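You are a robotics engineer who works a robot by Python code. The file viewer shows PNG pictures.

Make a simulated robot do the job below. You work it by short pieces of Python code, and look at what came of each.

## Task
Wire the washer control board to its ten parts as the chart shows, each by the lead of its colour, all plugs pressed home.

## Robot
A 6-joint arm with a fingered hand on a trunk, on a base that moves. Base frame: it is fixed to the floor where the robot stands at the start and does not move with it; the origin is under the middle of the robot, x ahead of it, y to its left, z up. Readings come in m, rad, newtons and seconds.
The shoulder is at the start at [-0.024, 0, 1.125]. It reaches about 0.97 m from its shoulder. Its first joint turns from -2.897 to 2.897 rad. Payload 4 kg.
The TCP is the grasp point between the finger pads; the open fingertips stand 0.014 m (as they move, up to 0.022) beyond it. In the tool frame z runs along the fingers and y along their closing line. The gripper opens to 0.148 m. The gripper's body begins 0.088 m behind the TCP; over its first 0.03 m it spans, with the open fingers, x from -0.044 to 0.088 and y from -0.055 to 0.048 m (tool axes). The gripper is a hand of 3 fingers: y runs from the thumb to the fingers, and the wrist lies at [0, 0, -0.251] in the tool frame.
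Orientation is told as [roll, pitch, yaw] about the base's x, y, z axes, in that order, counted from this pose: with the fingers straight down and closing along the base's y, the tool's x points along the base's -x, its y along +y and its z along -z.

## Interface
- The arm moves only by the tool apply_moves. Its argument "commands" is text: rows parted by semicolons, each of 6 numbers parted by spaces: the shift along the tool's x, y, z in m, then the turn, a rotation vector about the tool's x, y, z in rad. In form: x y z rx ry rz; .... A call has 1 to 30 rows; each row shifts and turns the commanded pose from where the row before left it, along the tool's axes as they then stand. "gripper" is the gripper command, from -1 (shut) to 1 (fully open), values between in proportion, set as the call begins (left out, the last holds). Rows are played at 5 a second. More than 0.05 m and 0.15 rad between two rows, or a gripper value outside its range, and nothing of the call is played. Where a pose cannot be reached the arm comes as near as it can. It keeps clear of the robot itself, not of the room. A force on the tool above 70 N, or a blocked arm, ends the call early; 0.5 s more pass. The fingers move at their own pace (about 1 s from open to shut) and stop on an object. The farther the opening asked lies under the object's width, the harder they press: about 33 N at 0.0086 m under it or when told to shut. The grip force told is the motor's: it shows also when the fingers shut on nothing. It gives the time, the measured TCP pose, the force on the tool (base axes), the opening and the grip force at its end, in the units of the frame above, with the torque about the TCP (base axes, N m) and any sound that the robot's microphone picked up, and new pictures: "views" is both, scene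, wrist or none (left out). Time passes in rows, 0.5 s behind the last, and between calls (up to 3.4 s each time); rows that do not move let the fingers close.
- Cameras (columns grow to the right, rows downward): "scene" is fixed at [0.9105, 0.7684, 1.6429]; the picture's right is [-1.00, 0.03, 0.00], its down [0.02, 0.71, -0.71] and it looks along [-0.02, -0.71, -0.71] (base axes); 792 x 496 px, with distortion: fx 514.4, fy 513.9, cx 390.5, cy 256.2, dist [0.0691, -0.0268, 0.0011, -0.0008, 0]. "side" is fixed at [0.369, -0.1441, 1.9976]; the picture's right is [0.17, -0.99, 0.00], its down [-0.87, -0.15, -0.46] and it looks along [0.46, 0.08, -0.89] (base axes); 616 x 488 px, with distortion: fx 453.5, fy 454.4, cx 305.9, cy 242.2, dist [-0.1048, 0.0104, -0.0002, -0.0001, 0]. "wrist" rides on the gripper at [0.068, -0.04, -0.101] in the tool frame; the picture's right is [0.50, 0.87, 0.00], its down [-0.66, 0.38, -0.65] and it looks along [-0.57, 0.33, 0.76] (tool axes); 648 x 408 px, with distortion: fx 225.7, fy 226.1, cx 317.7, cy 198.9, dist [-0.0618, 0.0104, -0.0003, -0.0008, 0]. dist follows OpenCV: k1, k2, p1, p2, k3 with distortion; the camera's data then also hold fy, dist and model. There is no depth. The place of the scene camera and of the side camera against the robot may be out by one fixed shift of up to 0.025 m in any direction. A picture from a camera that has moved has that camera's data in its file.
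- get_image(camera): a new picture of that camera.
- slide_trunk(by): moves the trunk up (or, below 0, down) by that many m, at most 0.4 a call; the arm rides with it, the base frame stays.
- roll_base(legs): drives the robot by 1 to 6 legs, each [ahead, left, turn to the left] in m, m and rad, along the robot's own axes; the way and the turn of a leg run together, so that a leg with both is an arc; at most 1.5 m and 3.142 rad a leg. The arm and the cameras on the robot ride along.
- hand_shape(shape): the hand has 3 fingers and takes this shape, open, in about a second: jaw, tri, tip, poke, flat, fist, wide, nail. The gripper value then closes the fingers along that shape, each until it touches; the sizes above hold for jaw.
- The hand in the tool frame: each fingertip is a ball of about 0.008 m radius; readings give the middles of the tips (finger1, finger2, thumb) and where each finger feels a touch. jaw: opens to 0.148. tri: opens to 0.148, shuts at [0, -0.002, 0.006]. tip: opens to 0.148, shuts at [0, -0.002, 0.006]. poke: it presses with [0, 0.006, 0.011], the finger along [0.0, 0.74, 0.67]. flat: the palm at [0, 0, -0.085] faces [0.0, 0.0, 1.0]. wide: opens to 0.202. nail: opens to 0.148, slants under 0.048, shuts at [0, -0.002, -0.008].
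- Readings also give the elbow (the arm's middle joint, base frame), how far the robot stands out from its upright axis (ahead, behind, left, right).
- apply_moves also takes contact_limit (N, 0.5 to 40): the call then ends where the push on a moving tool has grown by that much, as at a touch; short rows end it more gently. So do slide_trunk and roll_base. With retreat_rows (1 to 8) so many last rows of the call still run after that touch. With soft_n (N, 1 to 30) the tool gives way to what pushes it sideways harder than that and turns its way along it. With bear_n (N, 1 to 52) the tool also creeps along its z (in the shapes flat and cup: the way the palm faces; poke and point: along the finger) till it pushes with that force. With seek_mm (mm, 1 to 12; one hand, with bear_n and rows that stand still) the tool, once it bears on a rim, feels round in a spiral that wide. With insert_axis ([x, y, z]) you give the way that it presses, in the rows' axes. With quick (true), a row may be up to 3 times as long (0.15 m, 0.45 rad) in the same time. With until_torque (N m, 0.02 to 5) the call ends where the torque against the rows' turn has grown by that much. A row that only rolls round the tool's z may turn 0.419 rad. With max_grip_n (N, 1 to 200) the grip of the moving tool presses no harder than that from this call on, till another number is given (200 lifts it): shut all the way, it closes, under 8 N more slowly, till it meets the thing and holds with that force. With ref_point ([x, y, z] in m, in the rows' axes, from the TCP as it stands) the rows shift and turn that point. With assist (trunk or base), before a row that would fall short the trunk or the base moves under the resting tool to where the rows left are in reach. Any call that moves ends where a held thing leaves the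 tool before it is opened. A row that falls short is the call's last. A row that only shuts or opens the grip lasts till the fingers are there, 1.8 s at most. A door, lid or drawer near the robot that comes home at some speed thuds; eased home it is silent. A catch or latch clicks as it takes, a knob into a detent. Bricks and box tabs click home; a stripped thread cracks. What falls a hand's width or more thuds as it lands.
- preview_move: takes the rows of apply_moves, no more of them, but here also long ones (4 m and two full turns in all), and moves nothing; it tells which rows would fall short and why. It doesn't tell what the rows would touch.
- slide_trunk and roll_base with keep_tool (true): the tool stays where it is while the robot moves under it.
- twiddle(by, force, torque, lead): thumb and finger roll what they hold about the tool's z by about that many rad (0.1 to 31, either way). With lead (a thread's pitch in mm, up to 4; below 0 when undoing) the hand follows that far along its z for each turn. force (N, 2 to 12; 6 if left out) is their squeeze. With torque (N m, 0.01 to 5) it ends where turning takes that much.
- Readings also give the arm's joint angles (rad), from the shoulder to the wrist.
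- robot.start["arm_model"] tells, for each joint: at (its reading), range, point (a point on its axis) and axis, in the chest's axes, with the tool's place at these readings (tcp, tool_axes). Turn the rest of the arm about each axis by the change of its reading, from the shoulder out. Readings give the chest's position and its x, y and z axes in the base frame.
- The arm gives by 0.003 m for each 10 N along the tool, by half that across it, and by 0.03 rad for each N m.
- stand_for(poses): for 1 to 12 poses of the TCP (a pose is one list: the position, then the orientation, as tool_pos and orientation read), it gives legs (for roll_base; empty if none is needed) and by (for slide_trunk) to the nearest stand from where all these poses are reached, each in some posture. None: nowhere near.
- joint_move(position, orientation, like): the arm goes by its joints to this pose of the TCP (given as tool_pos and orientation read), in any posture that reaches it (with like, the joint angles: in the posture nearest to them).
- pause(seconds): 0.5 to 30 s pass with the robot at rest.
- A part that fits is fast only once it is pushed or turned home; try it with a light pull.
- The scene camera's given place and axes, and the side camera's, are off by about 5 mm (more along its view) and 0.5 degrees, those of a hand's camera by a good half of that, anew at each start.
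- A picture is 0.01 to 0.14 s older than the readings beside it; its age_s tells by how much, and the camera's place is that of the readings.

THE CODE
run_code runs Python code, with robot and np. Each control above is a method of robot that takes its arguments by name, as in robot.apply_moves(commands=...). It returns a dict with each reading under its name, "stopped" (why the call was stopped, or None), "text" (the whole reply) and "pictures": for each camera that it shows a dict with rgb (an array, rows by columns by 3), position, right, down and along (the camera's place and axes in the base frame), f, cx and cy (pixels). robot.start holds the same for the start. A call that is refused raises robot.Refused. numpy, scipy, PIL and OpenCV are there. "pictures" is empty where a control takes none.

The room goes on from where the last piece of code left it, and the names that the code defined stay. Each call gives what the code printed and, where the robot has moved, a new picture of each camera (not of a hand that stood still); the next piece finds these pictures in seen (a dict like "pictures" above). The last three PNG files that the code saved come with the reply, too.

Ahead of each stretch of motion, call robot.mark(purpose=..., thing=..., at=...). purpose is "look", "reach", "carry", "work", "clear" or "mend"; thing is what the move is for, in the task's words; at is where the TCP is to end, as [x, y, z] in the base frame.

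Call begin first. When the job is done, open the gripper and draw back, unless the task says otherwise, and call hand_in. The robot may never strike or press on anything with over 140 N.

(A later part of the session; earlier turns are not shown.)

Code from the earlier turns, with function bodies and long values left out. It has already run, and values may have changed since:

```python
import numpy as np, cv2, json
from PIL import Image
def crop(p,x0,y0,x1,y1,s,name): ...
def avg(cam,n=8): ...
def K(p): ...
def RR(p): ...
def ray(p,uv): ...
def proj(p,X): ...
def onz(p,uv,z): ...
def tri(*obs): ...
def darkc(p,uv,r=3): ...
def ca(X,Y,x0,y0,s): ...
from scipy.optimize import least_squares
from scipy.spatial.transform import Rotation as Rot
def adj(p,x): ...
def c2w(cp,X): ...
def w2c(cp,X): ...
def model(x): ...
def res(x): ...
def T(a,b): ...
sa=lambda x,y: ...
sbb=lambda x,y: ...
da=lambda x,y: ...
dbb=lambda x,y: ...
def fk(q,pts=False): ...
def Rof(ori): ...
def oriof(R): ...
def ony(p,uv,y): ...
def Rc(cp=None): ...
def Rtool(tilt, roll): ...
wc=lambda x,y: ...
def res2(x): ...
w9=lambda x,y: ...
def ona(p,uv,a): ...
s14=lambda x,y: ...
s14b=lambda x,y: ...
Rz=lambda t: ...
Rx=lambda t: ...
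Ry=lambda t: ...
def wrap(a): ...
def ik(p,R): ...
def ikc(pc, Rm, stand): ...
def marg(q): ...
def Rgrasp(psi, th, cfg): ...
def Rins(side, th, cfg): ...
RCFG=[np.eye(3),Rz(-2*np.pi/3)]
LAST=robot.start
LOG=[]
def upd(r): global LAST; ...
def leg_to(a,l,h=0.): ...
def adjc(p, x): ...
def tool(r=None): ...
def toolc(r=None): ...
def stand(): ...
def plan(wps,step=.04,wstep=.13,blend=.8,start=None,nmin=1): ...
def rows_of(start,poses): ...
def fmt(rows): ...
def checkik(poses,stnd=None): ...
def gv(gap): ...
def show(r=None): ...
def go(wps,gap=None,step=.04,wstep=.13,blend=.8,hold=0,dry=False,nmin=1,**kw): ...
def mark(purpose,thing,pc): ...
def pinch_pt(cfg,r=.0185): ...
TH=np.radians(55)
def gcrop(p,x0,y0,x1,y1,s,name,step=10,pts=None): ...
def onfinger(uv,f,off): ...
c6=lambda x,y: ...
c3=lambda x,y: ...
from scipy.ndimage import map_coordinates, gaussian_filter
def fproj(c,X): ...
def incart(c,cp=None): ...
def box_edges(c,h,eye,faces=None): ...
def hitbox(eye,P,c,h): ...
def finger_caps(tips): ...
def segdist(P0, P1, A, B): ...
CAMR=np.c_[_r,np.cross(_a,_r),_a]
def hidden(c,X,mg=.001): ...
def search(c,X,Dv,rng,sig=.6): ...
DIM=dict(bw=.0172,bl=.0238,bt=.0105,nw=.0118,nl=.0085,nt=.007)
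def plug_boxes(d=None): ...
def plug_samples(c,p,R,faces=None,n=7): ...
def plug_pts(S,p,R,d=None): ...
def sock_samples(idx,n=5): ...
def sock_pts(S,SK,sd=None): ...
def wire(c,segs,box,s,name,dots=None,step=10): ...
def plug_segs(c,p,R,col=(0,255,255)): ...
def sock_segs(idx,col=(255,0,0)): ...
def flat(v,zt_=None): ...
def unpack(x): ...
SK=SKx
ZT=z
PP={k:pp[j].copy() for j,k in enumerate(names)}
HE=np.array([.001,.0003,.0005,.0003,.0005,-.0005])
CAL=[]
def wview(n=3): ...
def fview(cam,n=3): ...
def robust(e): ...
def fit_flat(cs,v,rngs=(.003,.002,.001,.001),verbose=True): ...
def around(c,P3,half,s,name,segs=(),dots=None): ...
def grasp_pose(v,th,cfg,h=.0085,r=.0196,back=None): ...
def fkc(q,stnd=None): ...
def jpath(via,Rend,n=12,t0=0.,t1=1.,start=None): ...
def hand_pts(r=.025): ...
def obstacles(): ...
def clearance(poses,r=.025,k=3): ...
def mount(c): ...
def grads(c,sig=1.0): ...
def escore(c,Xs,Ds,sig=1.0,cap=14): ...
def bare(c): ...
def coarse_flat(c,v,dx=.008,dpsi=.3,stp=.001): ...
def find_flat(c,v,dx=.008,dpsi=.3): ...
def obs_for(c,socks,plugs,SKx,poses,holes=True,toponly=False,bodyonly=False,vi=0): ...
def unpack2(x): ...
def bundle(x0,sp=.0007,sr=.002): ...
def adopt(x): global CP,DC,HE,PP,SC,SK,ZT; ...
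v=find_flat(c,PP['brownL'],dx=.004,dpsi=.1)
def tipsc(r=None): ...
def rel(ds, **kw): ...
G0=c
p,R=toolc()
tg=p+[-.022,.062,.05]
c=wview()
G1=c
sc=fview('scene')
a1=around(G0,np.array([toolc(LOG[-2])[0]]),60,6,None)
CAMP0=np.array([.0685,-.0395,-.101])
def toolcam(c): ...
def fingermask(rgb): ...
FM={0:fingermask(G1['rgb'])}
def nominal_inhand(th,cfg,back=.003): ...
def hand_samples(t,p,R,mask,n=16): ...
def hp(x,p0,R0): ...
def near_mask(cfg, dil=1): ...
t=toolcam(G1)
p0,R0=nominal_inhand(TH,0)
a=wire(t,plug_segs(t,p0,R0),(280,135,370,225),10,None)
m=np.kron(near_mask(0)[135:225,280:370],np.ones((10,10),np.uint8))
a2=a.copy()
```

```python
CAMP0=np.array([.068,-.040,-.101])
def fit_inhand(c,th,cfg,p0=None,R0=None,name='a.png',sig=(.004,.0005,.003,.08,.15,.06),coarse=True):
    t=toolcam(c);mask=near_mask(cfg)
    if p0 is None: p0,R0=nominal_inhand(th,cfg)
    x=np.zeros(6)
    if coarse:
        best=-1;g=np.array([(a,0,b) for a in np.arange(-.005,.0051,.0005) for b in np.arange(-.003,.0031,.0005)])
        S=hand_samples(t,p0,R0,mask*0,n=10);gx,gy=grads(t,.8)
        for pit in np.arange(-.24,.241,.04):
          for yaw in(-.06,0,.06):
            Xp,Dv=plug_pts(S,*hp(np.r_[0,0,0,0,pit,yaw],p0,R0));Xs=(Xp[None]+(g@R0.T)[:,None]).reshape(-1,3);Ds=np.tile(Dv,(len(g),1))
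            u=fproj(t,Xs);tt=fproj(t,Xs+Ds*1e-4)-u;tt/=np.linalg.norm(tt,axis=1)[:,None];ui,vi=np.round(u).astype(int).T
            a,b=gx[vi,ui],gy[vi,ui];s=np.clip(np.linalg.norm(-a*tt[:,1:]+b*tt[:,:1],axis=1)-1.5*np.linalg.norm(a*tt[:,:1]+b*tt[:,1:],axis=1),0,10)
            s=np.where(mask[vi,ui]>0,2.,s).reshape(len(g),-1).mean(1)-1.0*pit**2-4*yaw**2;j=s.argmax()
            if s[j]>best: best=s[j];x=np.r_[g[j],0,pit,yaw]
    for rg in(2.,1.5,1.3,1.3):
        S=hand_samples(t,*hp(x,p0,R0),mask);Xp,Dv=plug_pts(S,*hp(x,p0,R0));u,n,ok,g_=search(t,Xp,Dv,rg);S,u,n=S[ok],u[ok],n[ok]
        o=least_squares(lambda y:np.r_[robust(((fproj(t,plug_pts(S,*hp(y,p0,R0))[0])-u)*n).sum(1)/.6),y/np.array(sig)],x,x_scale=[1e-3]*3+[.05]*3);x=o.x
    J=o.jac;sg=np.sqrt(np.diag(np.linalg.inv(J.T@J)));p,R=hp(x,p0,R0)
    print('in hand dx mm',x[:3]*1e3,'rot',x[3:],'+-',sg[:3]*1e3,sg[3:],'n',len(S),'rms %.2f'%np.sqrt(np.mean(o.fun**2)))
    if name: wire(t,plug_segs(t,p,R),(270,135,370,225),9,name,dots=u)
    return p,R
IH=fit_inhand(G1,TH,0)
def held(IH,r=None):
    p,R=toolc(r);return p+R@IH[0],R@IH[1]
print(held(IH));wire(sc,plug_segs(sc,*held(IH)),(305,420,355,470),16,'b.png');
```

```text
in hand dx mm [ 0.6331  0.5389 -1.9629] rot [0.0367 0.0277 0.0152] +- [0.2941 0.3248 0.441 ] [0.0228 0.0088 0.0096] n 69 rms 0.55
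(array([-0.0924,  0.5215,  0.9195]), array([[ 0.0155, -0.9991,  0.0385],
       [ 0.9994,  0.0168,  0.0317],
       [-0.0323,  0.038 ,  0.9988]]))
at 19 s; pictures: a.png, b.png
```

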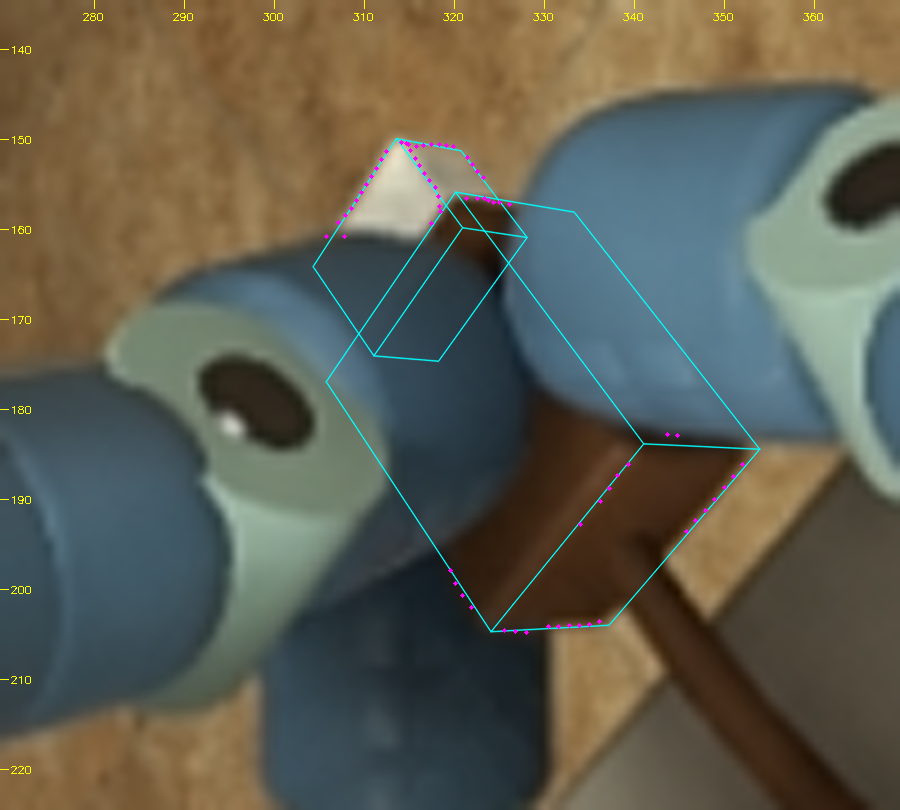

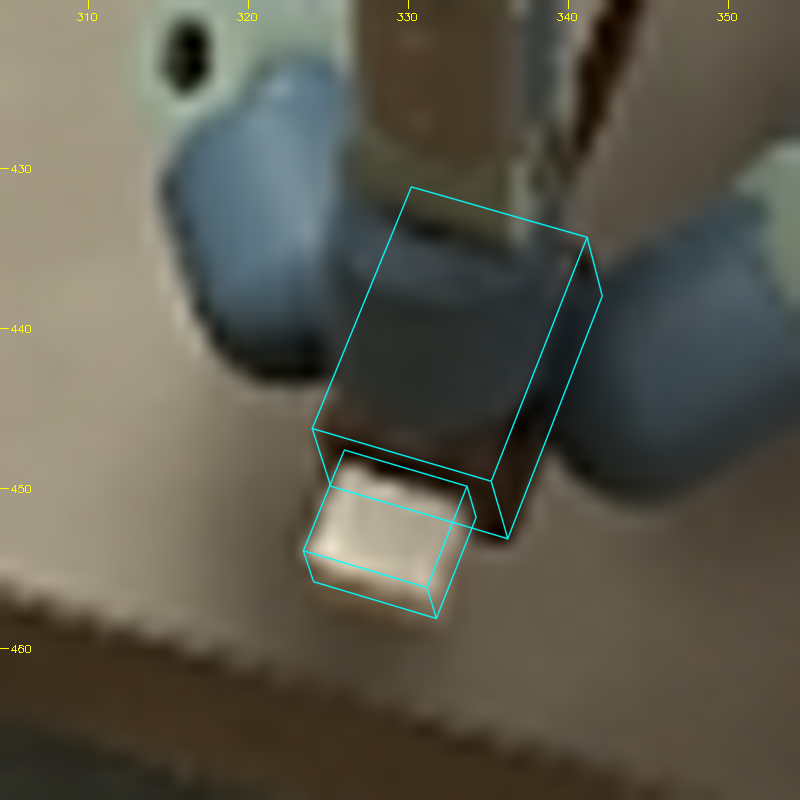

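```python
def Rplug_in(side): # plug axes when it stands in a socket, top face toward 'side'
    x=np.array([0,0,-1.]);z=np.array([0,side,0.]);return np.c_[x,np.cross(z,x),z]
def nose(IH): return IH[0]+IH[1]@[DIM['bl']/2+DIM['nl'],0,0]
def ins_pose(i,side,IH,h):
    R=Rplug_in(side)@IH[1].T;return SK[i]+[0,0,h]-R@nose(IH),R
def qtrack(Rs):
    q=Rot.from_matrix(Rs[0]).as_quat();q=q*np.sign(q[np.abs(q).argmax()])
    for R in Rs[1:]:
        n=Rot.from_matrix(R).as_quat();q=n*np.sign(n@q)
    return q
pe,Re=ins_pose(4,-1,IH,.015)
wps=jpath([[-.03,.44,.975],[.0,.12,.975],pe+[0,0,.02],pe],Re,t0=.05,t1=.85)
ps=go(wps,dry=True,step=.04,wstep=.14);print(clearance(ps,r=.014))
Rs=[held(IH)[1]]+[R@IH[1] for p,R in ps];print(np.array([R[:,0] for R in Rs[::3]]))
cw=[Rz(-t)@Rs[0] for t in np.linspace(0,np.pi,10)];cw+=[Rx(t)@cw[-1] for t in np.linspace(0,np.pi/2,5)]
print(qtrack(Rs),qtrack(cw))
print(clearance([ins_pose(4,-1,IH,-DIM['nl'])],r=.008))
```

```text
27 rows margin 0.78 reach 0.574 jump 0.15
[((0.0175, 26, 18), 'sock4'), ((0.0218, 26, 20), 'sock5'), ((0.0304, 26, 18), 'board')]
[[ 0.0155  0.9994 -0.0323]
 [-0.1156  0.9911 -0.0668]
 [-0.311   0.9324 -0.184 ]
 [-0.4533  0.8166 -0.3574]
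 [-0.5163  0.6533 -0.5537]
 [-0.4936  0.4605 -0.7378]
 [-0.3901  0.2669 -0.8813]
 [-0.224   0.1059 -0.9688]
 [-0.0262  0.0071 -0.9996]
 [-0.      0.     -1.    ]]
[-0.5 -0.5  0.5 -0.5] [ 0.5134  0.5023 -0.5054  0.4782]
[((-0.0038, 0, 18), 'sock4'), ((0.0012, 0, 21), 'sock5'), ((0.0093, 0, 18), 'board')]
at 19 s; pictures: none, as the robot has not moved
```

```python
pe,Re=ins_pose(4,1,IH,.012)
wps=jpath([[-.02,.45,.97],[.035,.30,.975],[.025,.10,.965],pe+[0,0,.015],pe],Re,t0=.05,t1=.7)
ps=go(wps,dry=True,step=.035,wstep=.14);print(clearance(ps,r=.014))
mark('carry','brown plug to board socket 5',pe)
r=go(wps,step=.035,wstep=.14,hold=1)
c=wview();IH2=fit_inhand(c,TH,0,*IH,name=None,coarse=False)
wire(c,sock_segs(range(20))+plug_segs(c,*held(IH2)),(200,60,440,260),6,'a.png')
sc=fview('scene');wire(sc,plug_segs(sc,*held(IH2)),(300,170,450,400),5,'b.png');
```

```text
20 rows margin 0.32 reach 0.720 jump 0.30
[((0.0146, 19, 18), 'sock4'), ((0.0188, 19, 21), 'sock3'), ((0.0274, 19, 18), 'board')]
21 rows margin 0.32 reach 0.720 jump 0.30
t 23.6 tcp [-0.0008  0.0413  0.9175] F [ 0.4784 -0.4703 -0.1   ] M [-0.0251 -0.0192 -0.02  ] gap 0.0088 grip 15.3 stopped None
    fingertips: [[0.0143, 0.0058, 0.0053], [-0.0137, 0.0059, 0.005], [0.0, -0.0011, 0.0029]]
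    touch: [[0.009, 0.006, 0.0057], [-0.0093, 0.0063, 0.0049], [-0.0002, 0.0028, 0.0065]]
    joints allow a turn about the tool's z of: [0.524, -5.411]
    err mm [-0.8354 -1.1788 -5.0644] rad [ 0.0065 -0.002   0.0013]
in hand dx mm [ 0.2518 -0.2174  0.0599] rot [0.033  0.0463 0.012 ] +- [0.3391 0.3411 0.4841] [0.018  0.008  0.0102] n 78 rms 0.56
at 24 s; pictures: scene, wrist, side, a.png, b.png
```

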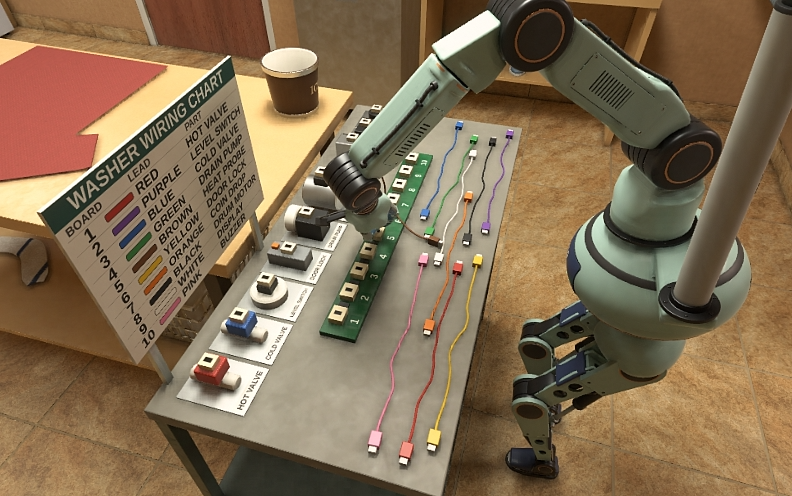

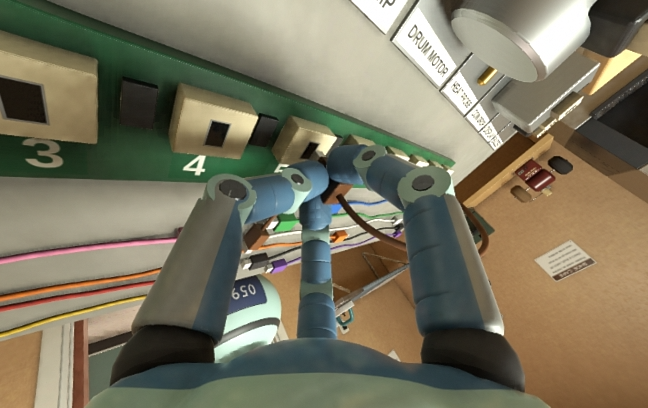

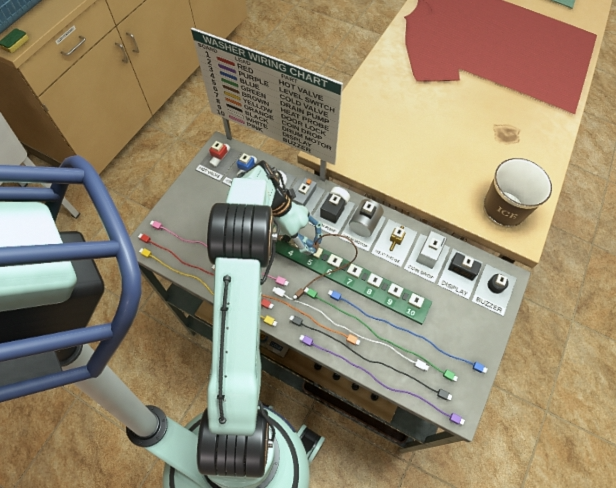

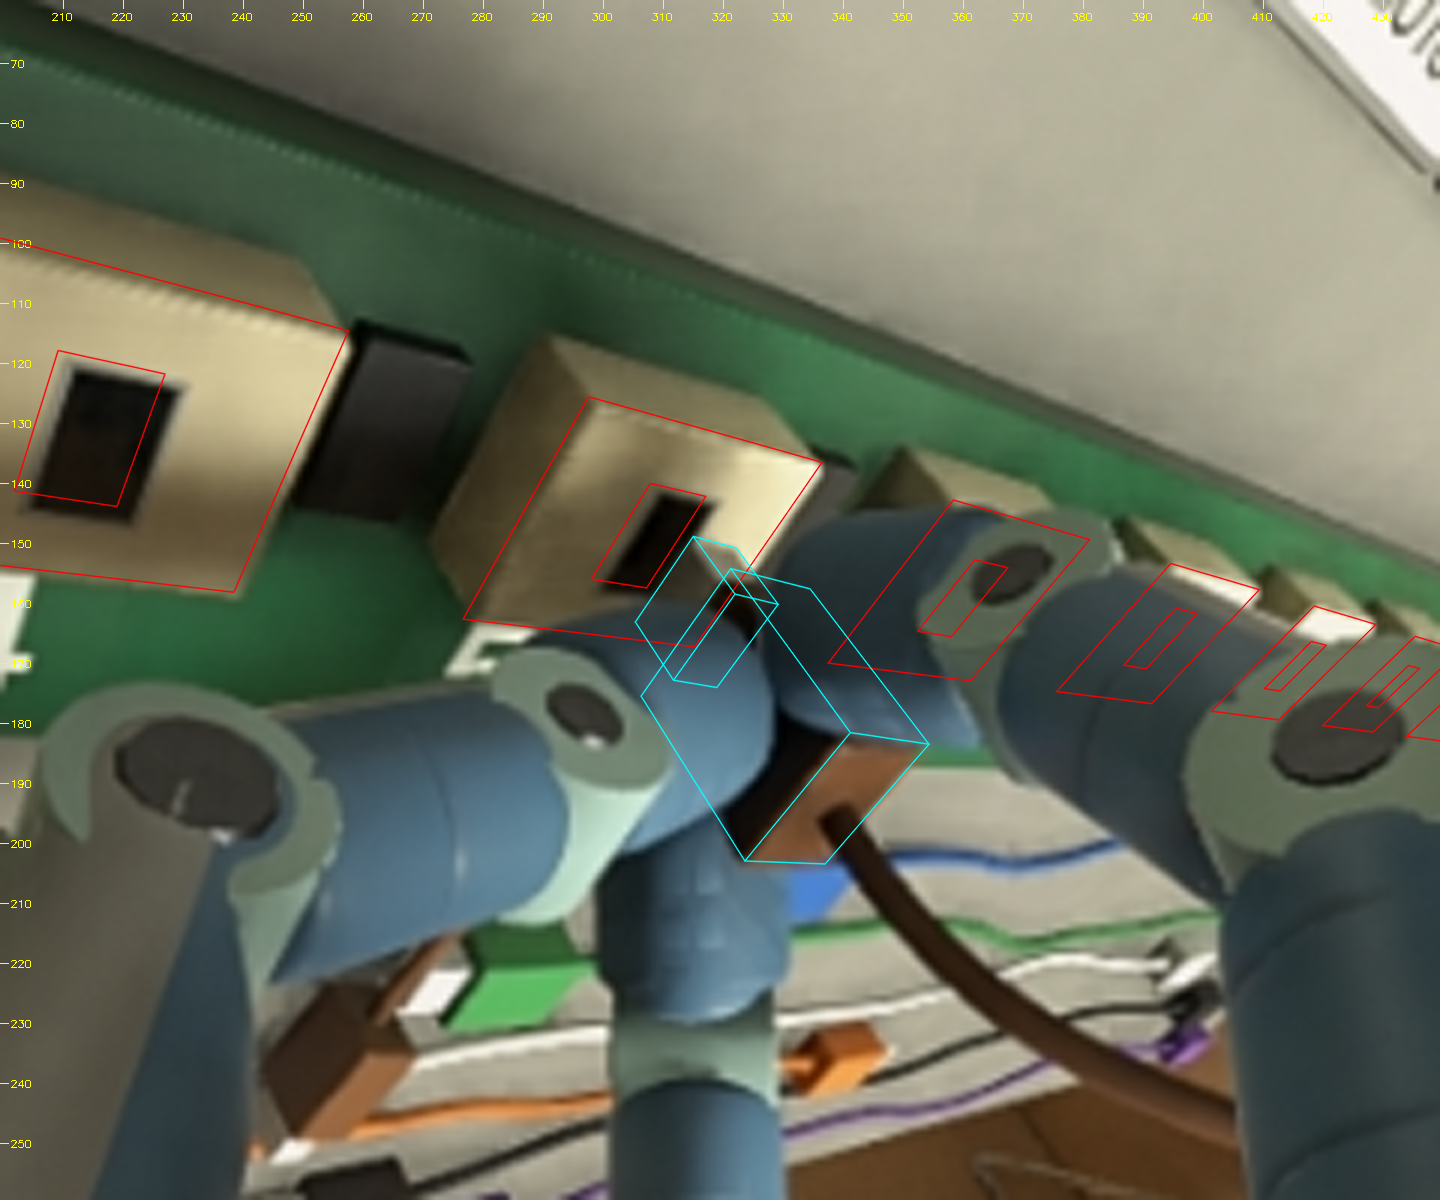

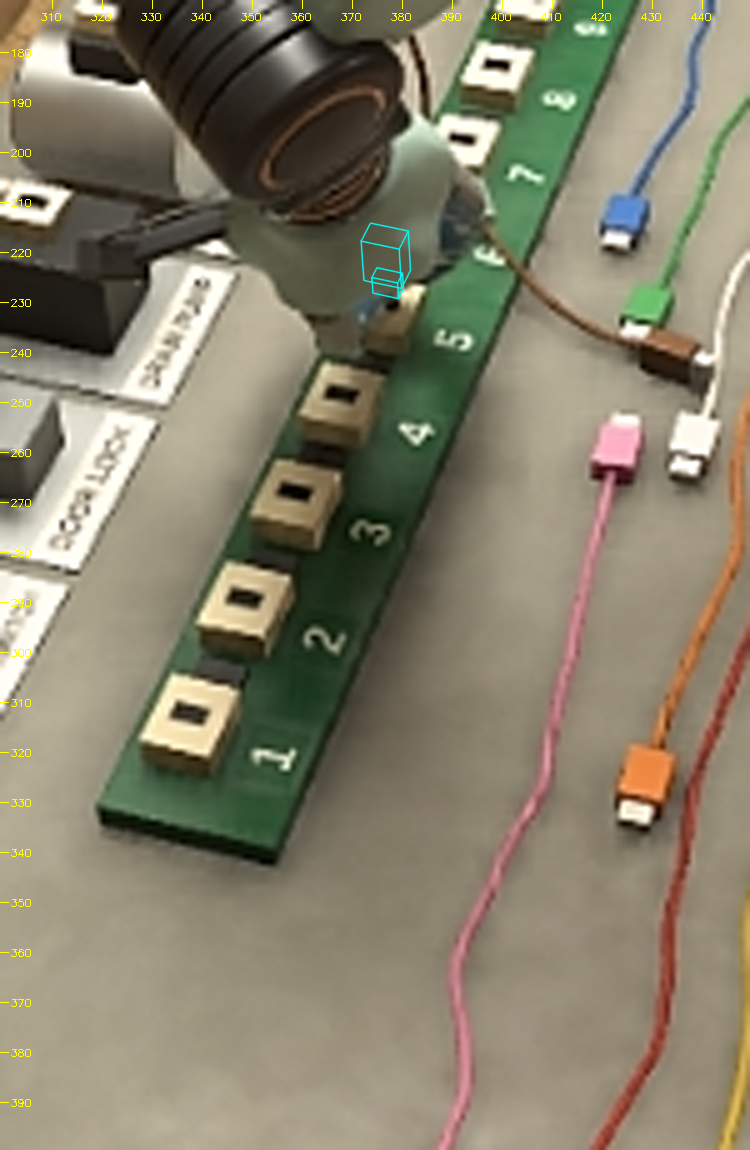

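```python
def fit_cam(c,socks,rngs=(4,2.5,1.5,1.3),sp=.0015,sr=.003,verbose=True):
    x=np.zeros(6);S0_=sock_samples(socks,n=9)
    for rg in rngs:
        q=adj(c,x);Xp,Dv=sock_pts(S0_,SK);u,n,ok,g=search(q,Xp,Dv,rg);ok&=~hidden(q,Xp,.002);Xs,u,n=Xp[ok],u[ok],n[ok]
        o=least_squares(lambda y:np.r_[robust(((fproj(adj(c,y),Xs)-u)*n).sum(1)/max(.5,rg*.3)),y[:3]/sp,y[3:]/sr],x,x_scale=1e-3);x=o.x
    if verbose: print('cam fit mm',x[:3]*1e3,'rot',x[3:],'n',len(Xs),'rms %.2f'%np.sqrt(np.mean(o.fun**2)))
    q=adj(c,x);q['dots']=u;return q
def cam2tool(q):
    t=toolcam(q);R=RR(q).T@RR(t);return q['position']-R@t['position'],R
def heldq(q,IH):
    p,R=cam2tool(q);return p+R@IH[0],R@IH[1]
def offset(q,IH,i,side):
    p,R=cam2tool(q);d=p+R@nose(IH)-SK[i];rv=Rot.from_matrix(R@IH[1]@Rplug_in(side).T).as_rotvec()
    print('nose - slot mm',d*1e3,'plug rot',rv);return d,rv
q=fit_cam(c,[2,3,4]);IH=IH2;d,rv=offset(q,IH,4,1);print(cam2tool(q)[0]-toolc()[0])
wire(q,sock_segs(range(20))+plug_segs(q,*heldq(q,IH)),(0,30,360,210),5,'a.png',dots=q['dots']);
dc=fview('side');wire(dc,[],(260,210,380,320),9,'b.png');
```

```text
cam fit mm [ 0.7009  1.2008 -0.7883] rot [-0.0025  0.0018 -0.0017] n 98 rms 0.82
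nose - slot mm [-1.1473 -0.9773  6.0608] plug rot [-0.0405  0.0135 -0.034 ]
[-0.0002  0.001  -0.0006]
at 24 s; pictures: a.png, b.png
```

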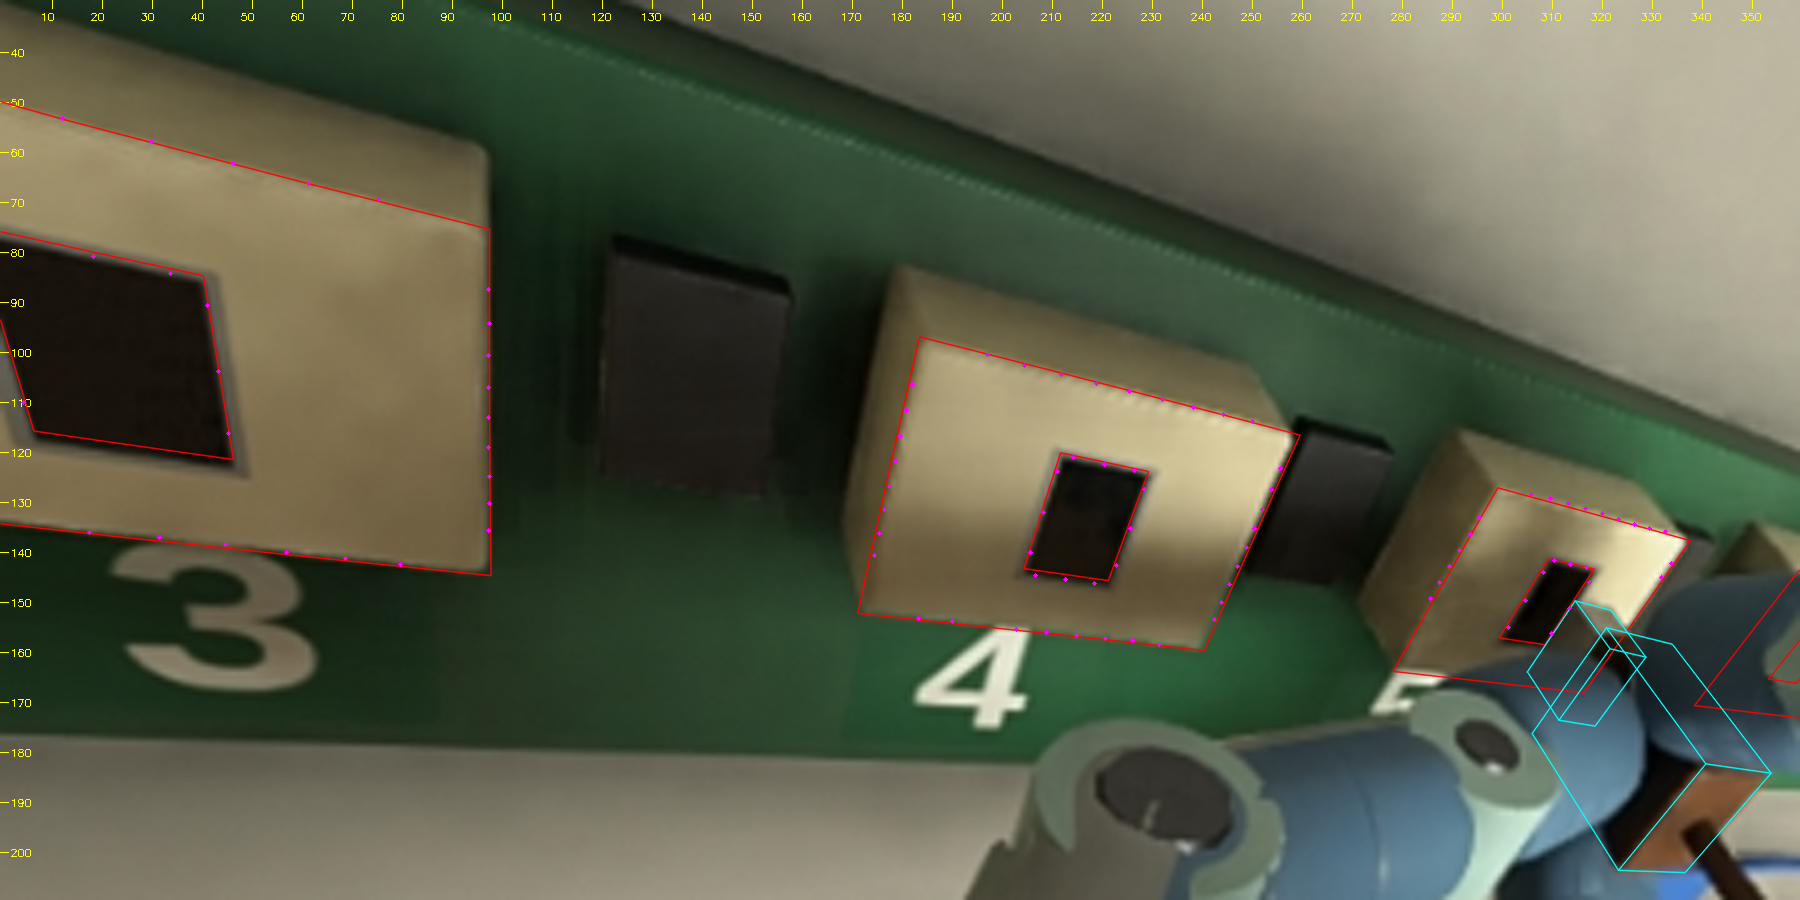

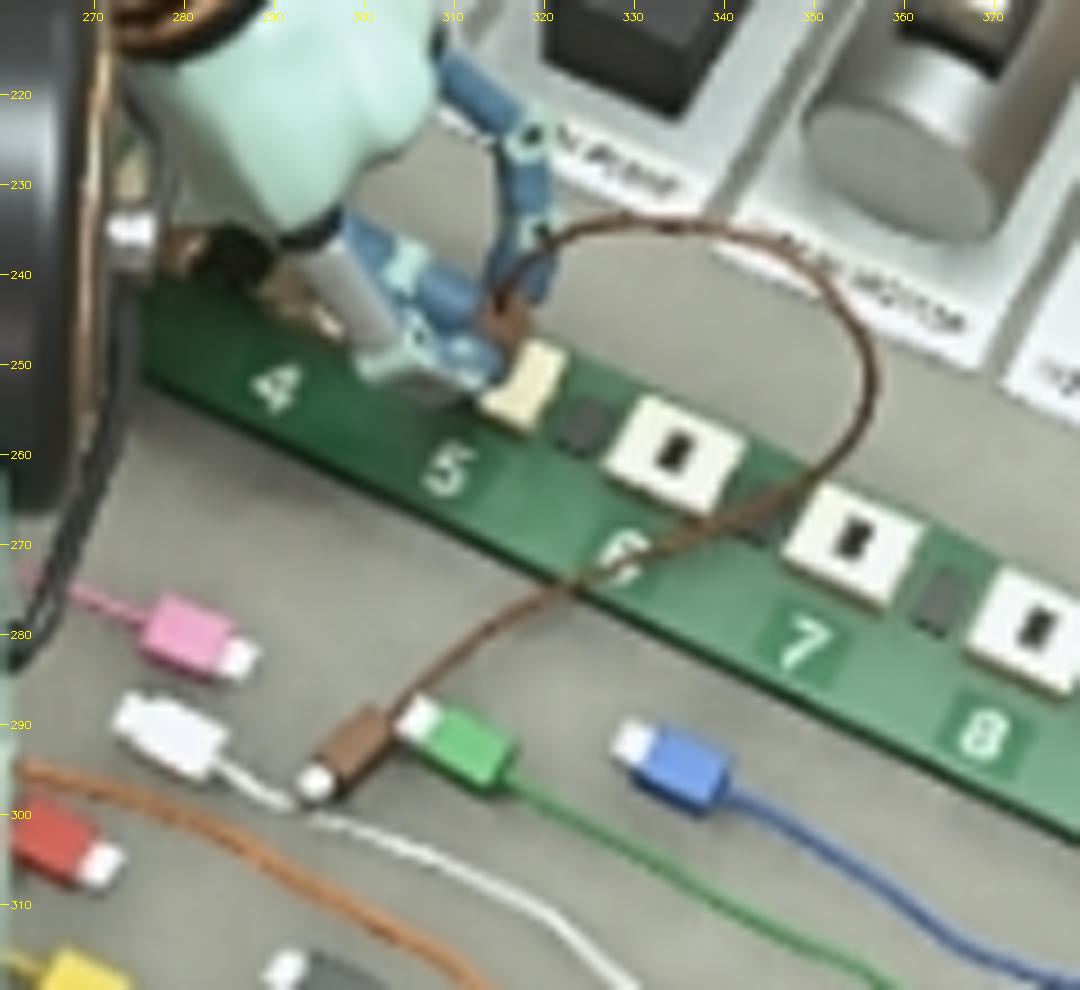

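```python
def align_rows(IH,d,rv,hto,n=2):
    p,R=toolc();pv=p+R@nose(IH);ps=[]
    for t in np.linspace(0,1,n+1)[1:]:
        Q=Rot.from_rotvec(-rv*t).as_matrix();ps.append((pv+t*np.array([-d[0],-d[1],hto-d[2]])+Q@(p-pv),Q@R))
    return rows_of((p,R),ps),ps[-1][1]
def down_rows(R,dz,stp=.0015):
    n=int(np.ceil(abs(dz)/stp));return [np.r_[R.T@[0,0,-dz/n],0,0,0]]*n
def inspect(i,side,cfg,socks,name='a.png',coarse=False):
    global IH,q
    c=wview();IH=fit_inhand(c,TH,cfg,*IH,name=None,coarse=coarse);q=fit_cam(c,socks);d,rv=offset(q,IH,i,side)
    wire(q,sock_segs(socks)+plug_segs(q,*heldq(q,IH)),(250,105,390,225),8,name);return d,rv
rows,Rn=align_rows(IH,d,rv,.003)
mark('work','brown plug into board socket 5',toolc()[0]-[0,0,.015])
r=upd(robot.apply_moves(commands=fmt(rows+down_rows(Rn,.013)),contact_limit=5));show()
d,rv=inspect(4,1,0,[2,3,4])
```

```text
t 26.3 tcp [-0.0013  0.0425  0.9103] F [-0.1297  0.3784  0.3   ] M [ 0.0219  0.0286 -0.02  ] gap 0.0085 grip 15.5 stopped stopped in row 10: the force on the tool changed by as much as was asked; the commanded pose now lies on the row's line, as far along as the tool got
    fingertips: [[0.0138, 0.0076, 0.0048], [-0.0137, 0.0059, 0.005], [0.0, -0.0011, 0.0029]]
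    touch: [[0.0082, 0.0072, 0.0049], [-0.0093, 0.0061, 0.0052], [0.0, 0.003, 0.0062]]
    joints allow a turn about the tool's z of: [0.524, -5.411]
    stopped in row 10: the force on the tool changed by as much as was asked; the commanded pose now lies on the row's line, as far along as the tool got
in hand dx mm [-0.3346  0.1056 -1.2414] rot [-0.0639  0.0833 -0.0029] +- [0.3877 0.3398 0.5202] [0.02   0.0076 0.0104] n 71 rms 0.59
cam fit mm [-0.869   0.7639 -0.7123] rot [-0.001   0.0018  0.0009] n 86 rms 0.98
nose - slot mm [-0.0932 -1.98   -2.1351] plug rot [-0.0855 -0.006   0.0625]
at 26 s; pictures: scene, wrist, side, a.png
```

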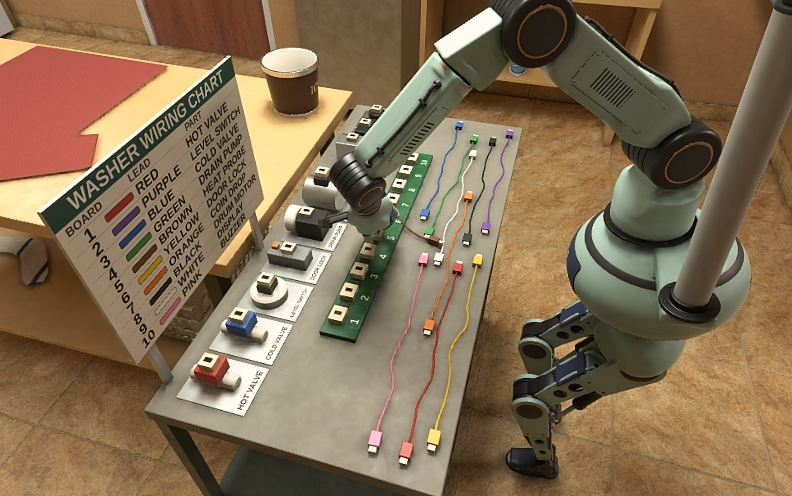

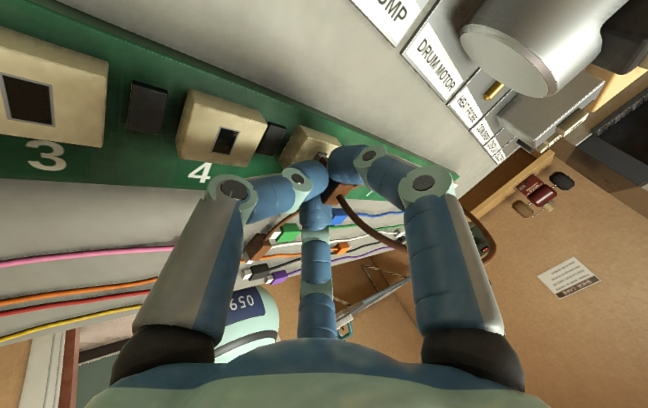

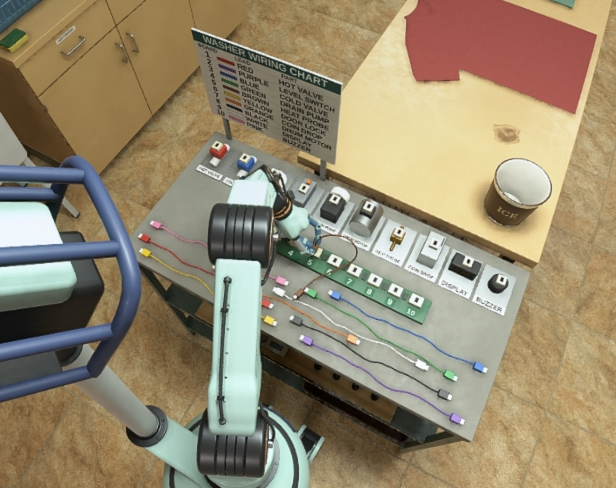

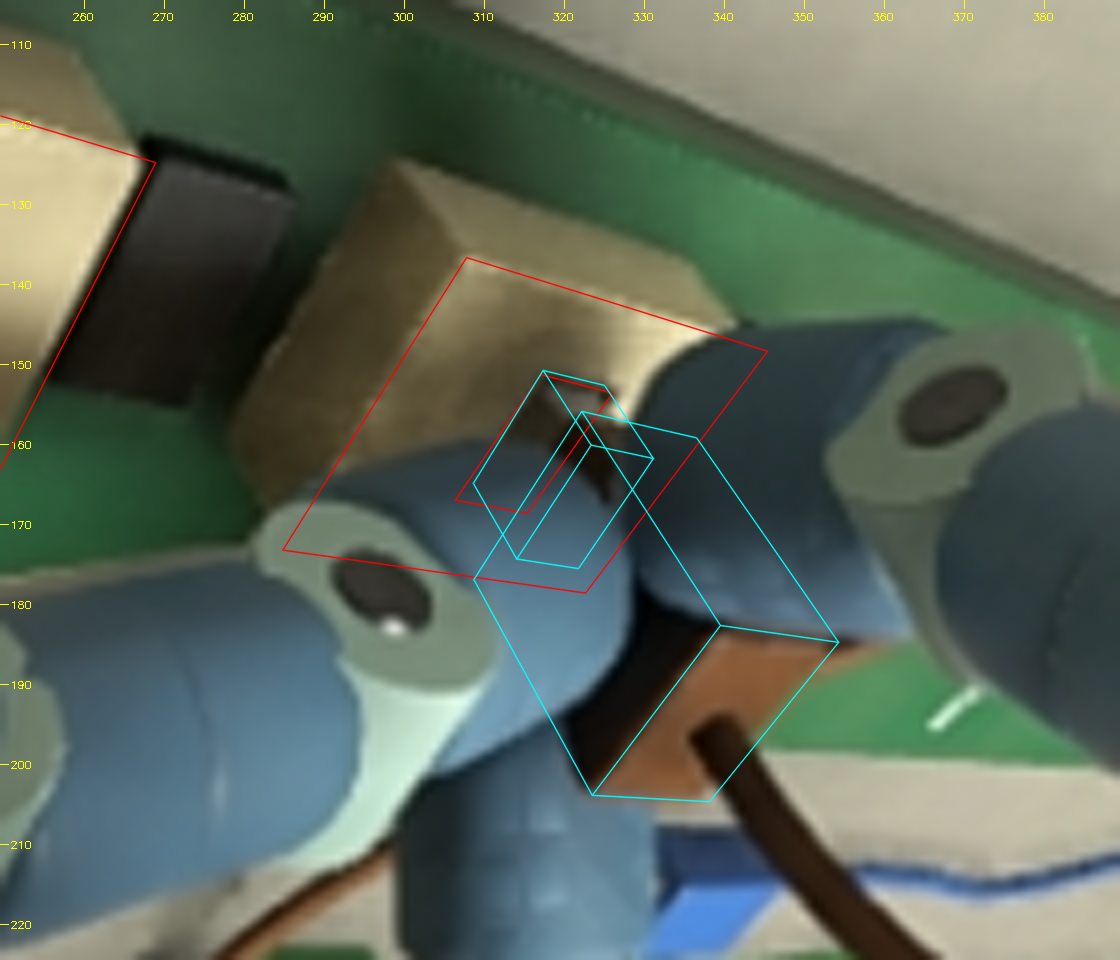

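```python
c1=CAL[-2];c2=CAL[-1]
def bright(c,g=.6): return (255*(c['rgb']/255.)**g).astype(np.uint8)
a=np.hstack([gcrop(bright(k),295,130,365,215,11,None) for k in(c1,c2)]);Image.fromarray(a).save('a.png')
dc=fview('side',4);wire(dc,sock_segs([4])+plug_segs(dc,*heldq(q,IH)),(295,230,335,270),20,'b.png');print(LAST['text'])
```

```text
time_s: 26.3
tool_pos: [0.9029, -0.0614, 0.9103]
orientation: [0.539, 0.034, 2.877]
wrist_force: [0.0, 0.4, 0.3]
moment: [0.03, 0.02, -0.02]
finger_gap: 0.0085
grip_force: 15.5
shape: jaw
fingertips: [[0.0138, 0.0076, 0.0048], [-0.0137, 0.0059, 0.005], [0.0, -0.0011, 0.0029]]
touch: [[0.0082, 0.0072, 0.0049], [-0.0093, 0.0061, 0.0052], [0.0, 0.003, 0.0062]]
joint angles: [-0.459, 0.688, 0.0, 1.609, -0.668, 1.038, 2.417]
elbow: [0.6759, 0.0201, 1.3572]
joints allow a turn about the tool's z of: [0.524, -5.411]
trunk travel left (down, up): [-0.275, 0.042]
robot x, y, heading: [0.4003, -0.014, -0.327]
stands out: [0.574, 0.278, 0.362, 0.26]
chest position: [0.3497, 0.0044, 1.1294]
chest axes: [[0.9384, -0.3192, -0.1321], [0.322, 0.9467, 0.0], [0.1251, -0.0425, 0.9912]]
stopped in row 10: the force on the tool changed by as much as was asked; the commanded pose now lies on the row's line, as far along as the tool got
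at 26 s; pictures: a.png, b.png
```

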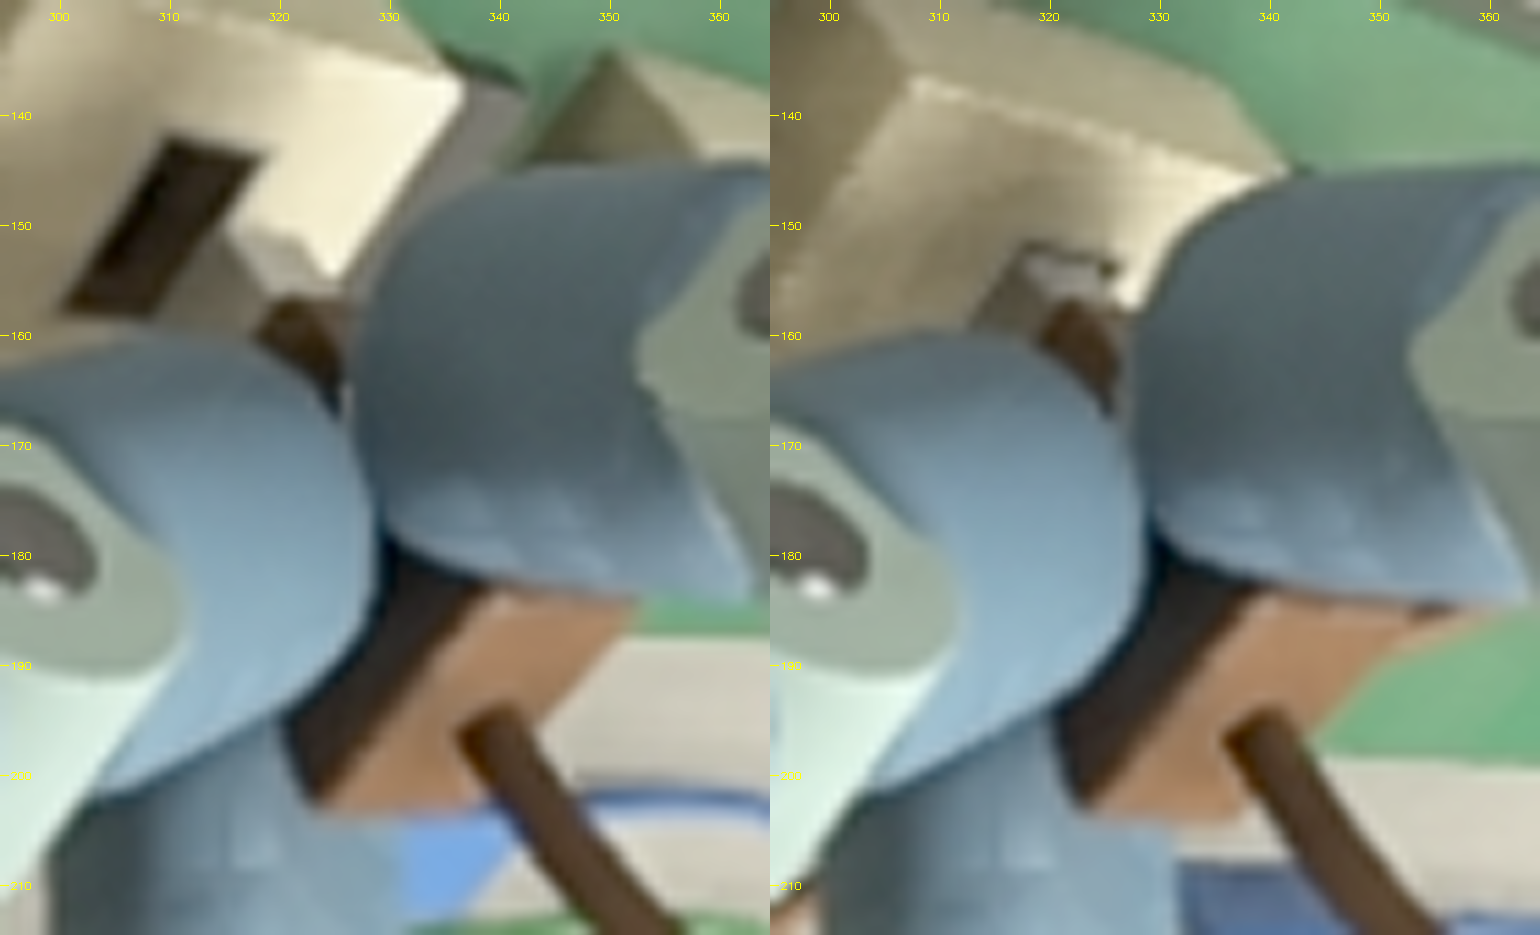

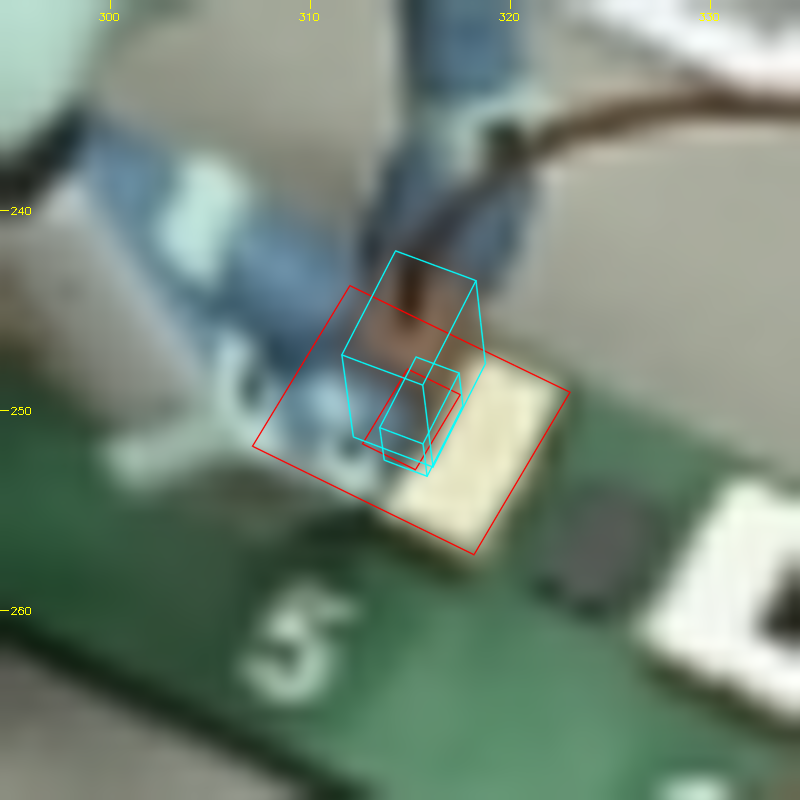

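```python
IH=IH2
p,R=toolc()
r=upd(robot.apply_moves(commands=fmt(down_rows(R,.013,.0013)),contact_limit=18,max_grip_n=24,gripper=-1));show()
c=wview();q=fit_cam(c,[2,3,4]);d,rv=offset(q,IH,4,1)
a=np.hstack([gcrop(bright(k),295,130,365,215,11,None) for k in(c2,c)]);Image.fromarray(a).save('a.png')
```

```text
t 28.8 tcp [-0.0006  0.0441  0.9013] F [-0.6405  0.9433 12.7   ] M [-0.1554  0.0524 -0.05  ] gap 0.0088 grip 24.0 stopped None
    fingertips: [[0.0139, 0.0072, 0.0049], [-0.0143, 0.0058, 0.0034], [0.0003, 0.0002, 0.0024]]
    touch: [[0.0087, 0.0062, 0.0051], [-0.0092, 0.0066, 0.0053], [-0.0003, 0.0032, 0.0047]]
    joints allow a turn about the tool's z of: [0.524, -5.411]
    heard: snap
cam fit mm [-0.0975  0.144  -1.459 ] rot [0.0005 0.0015 0.0005] n 61 rms 0.93
nose - slot mm [  0.1585   2.249  -10.2566] plug rot [-0.0022 -0.0062 -0.0005]
at 29 s; pictures: scene, wrist, side, a.png
```

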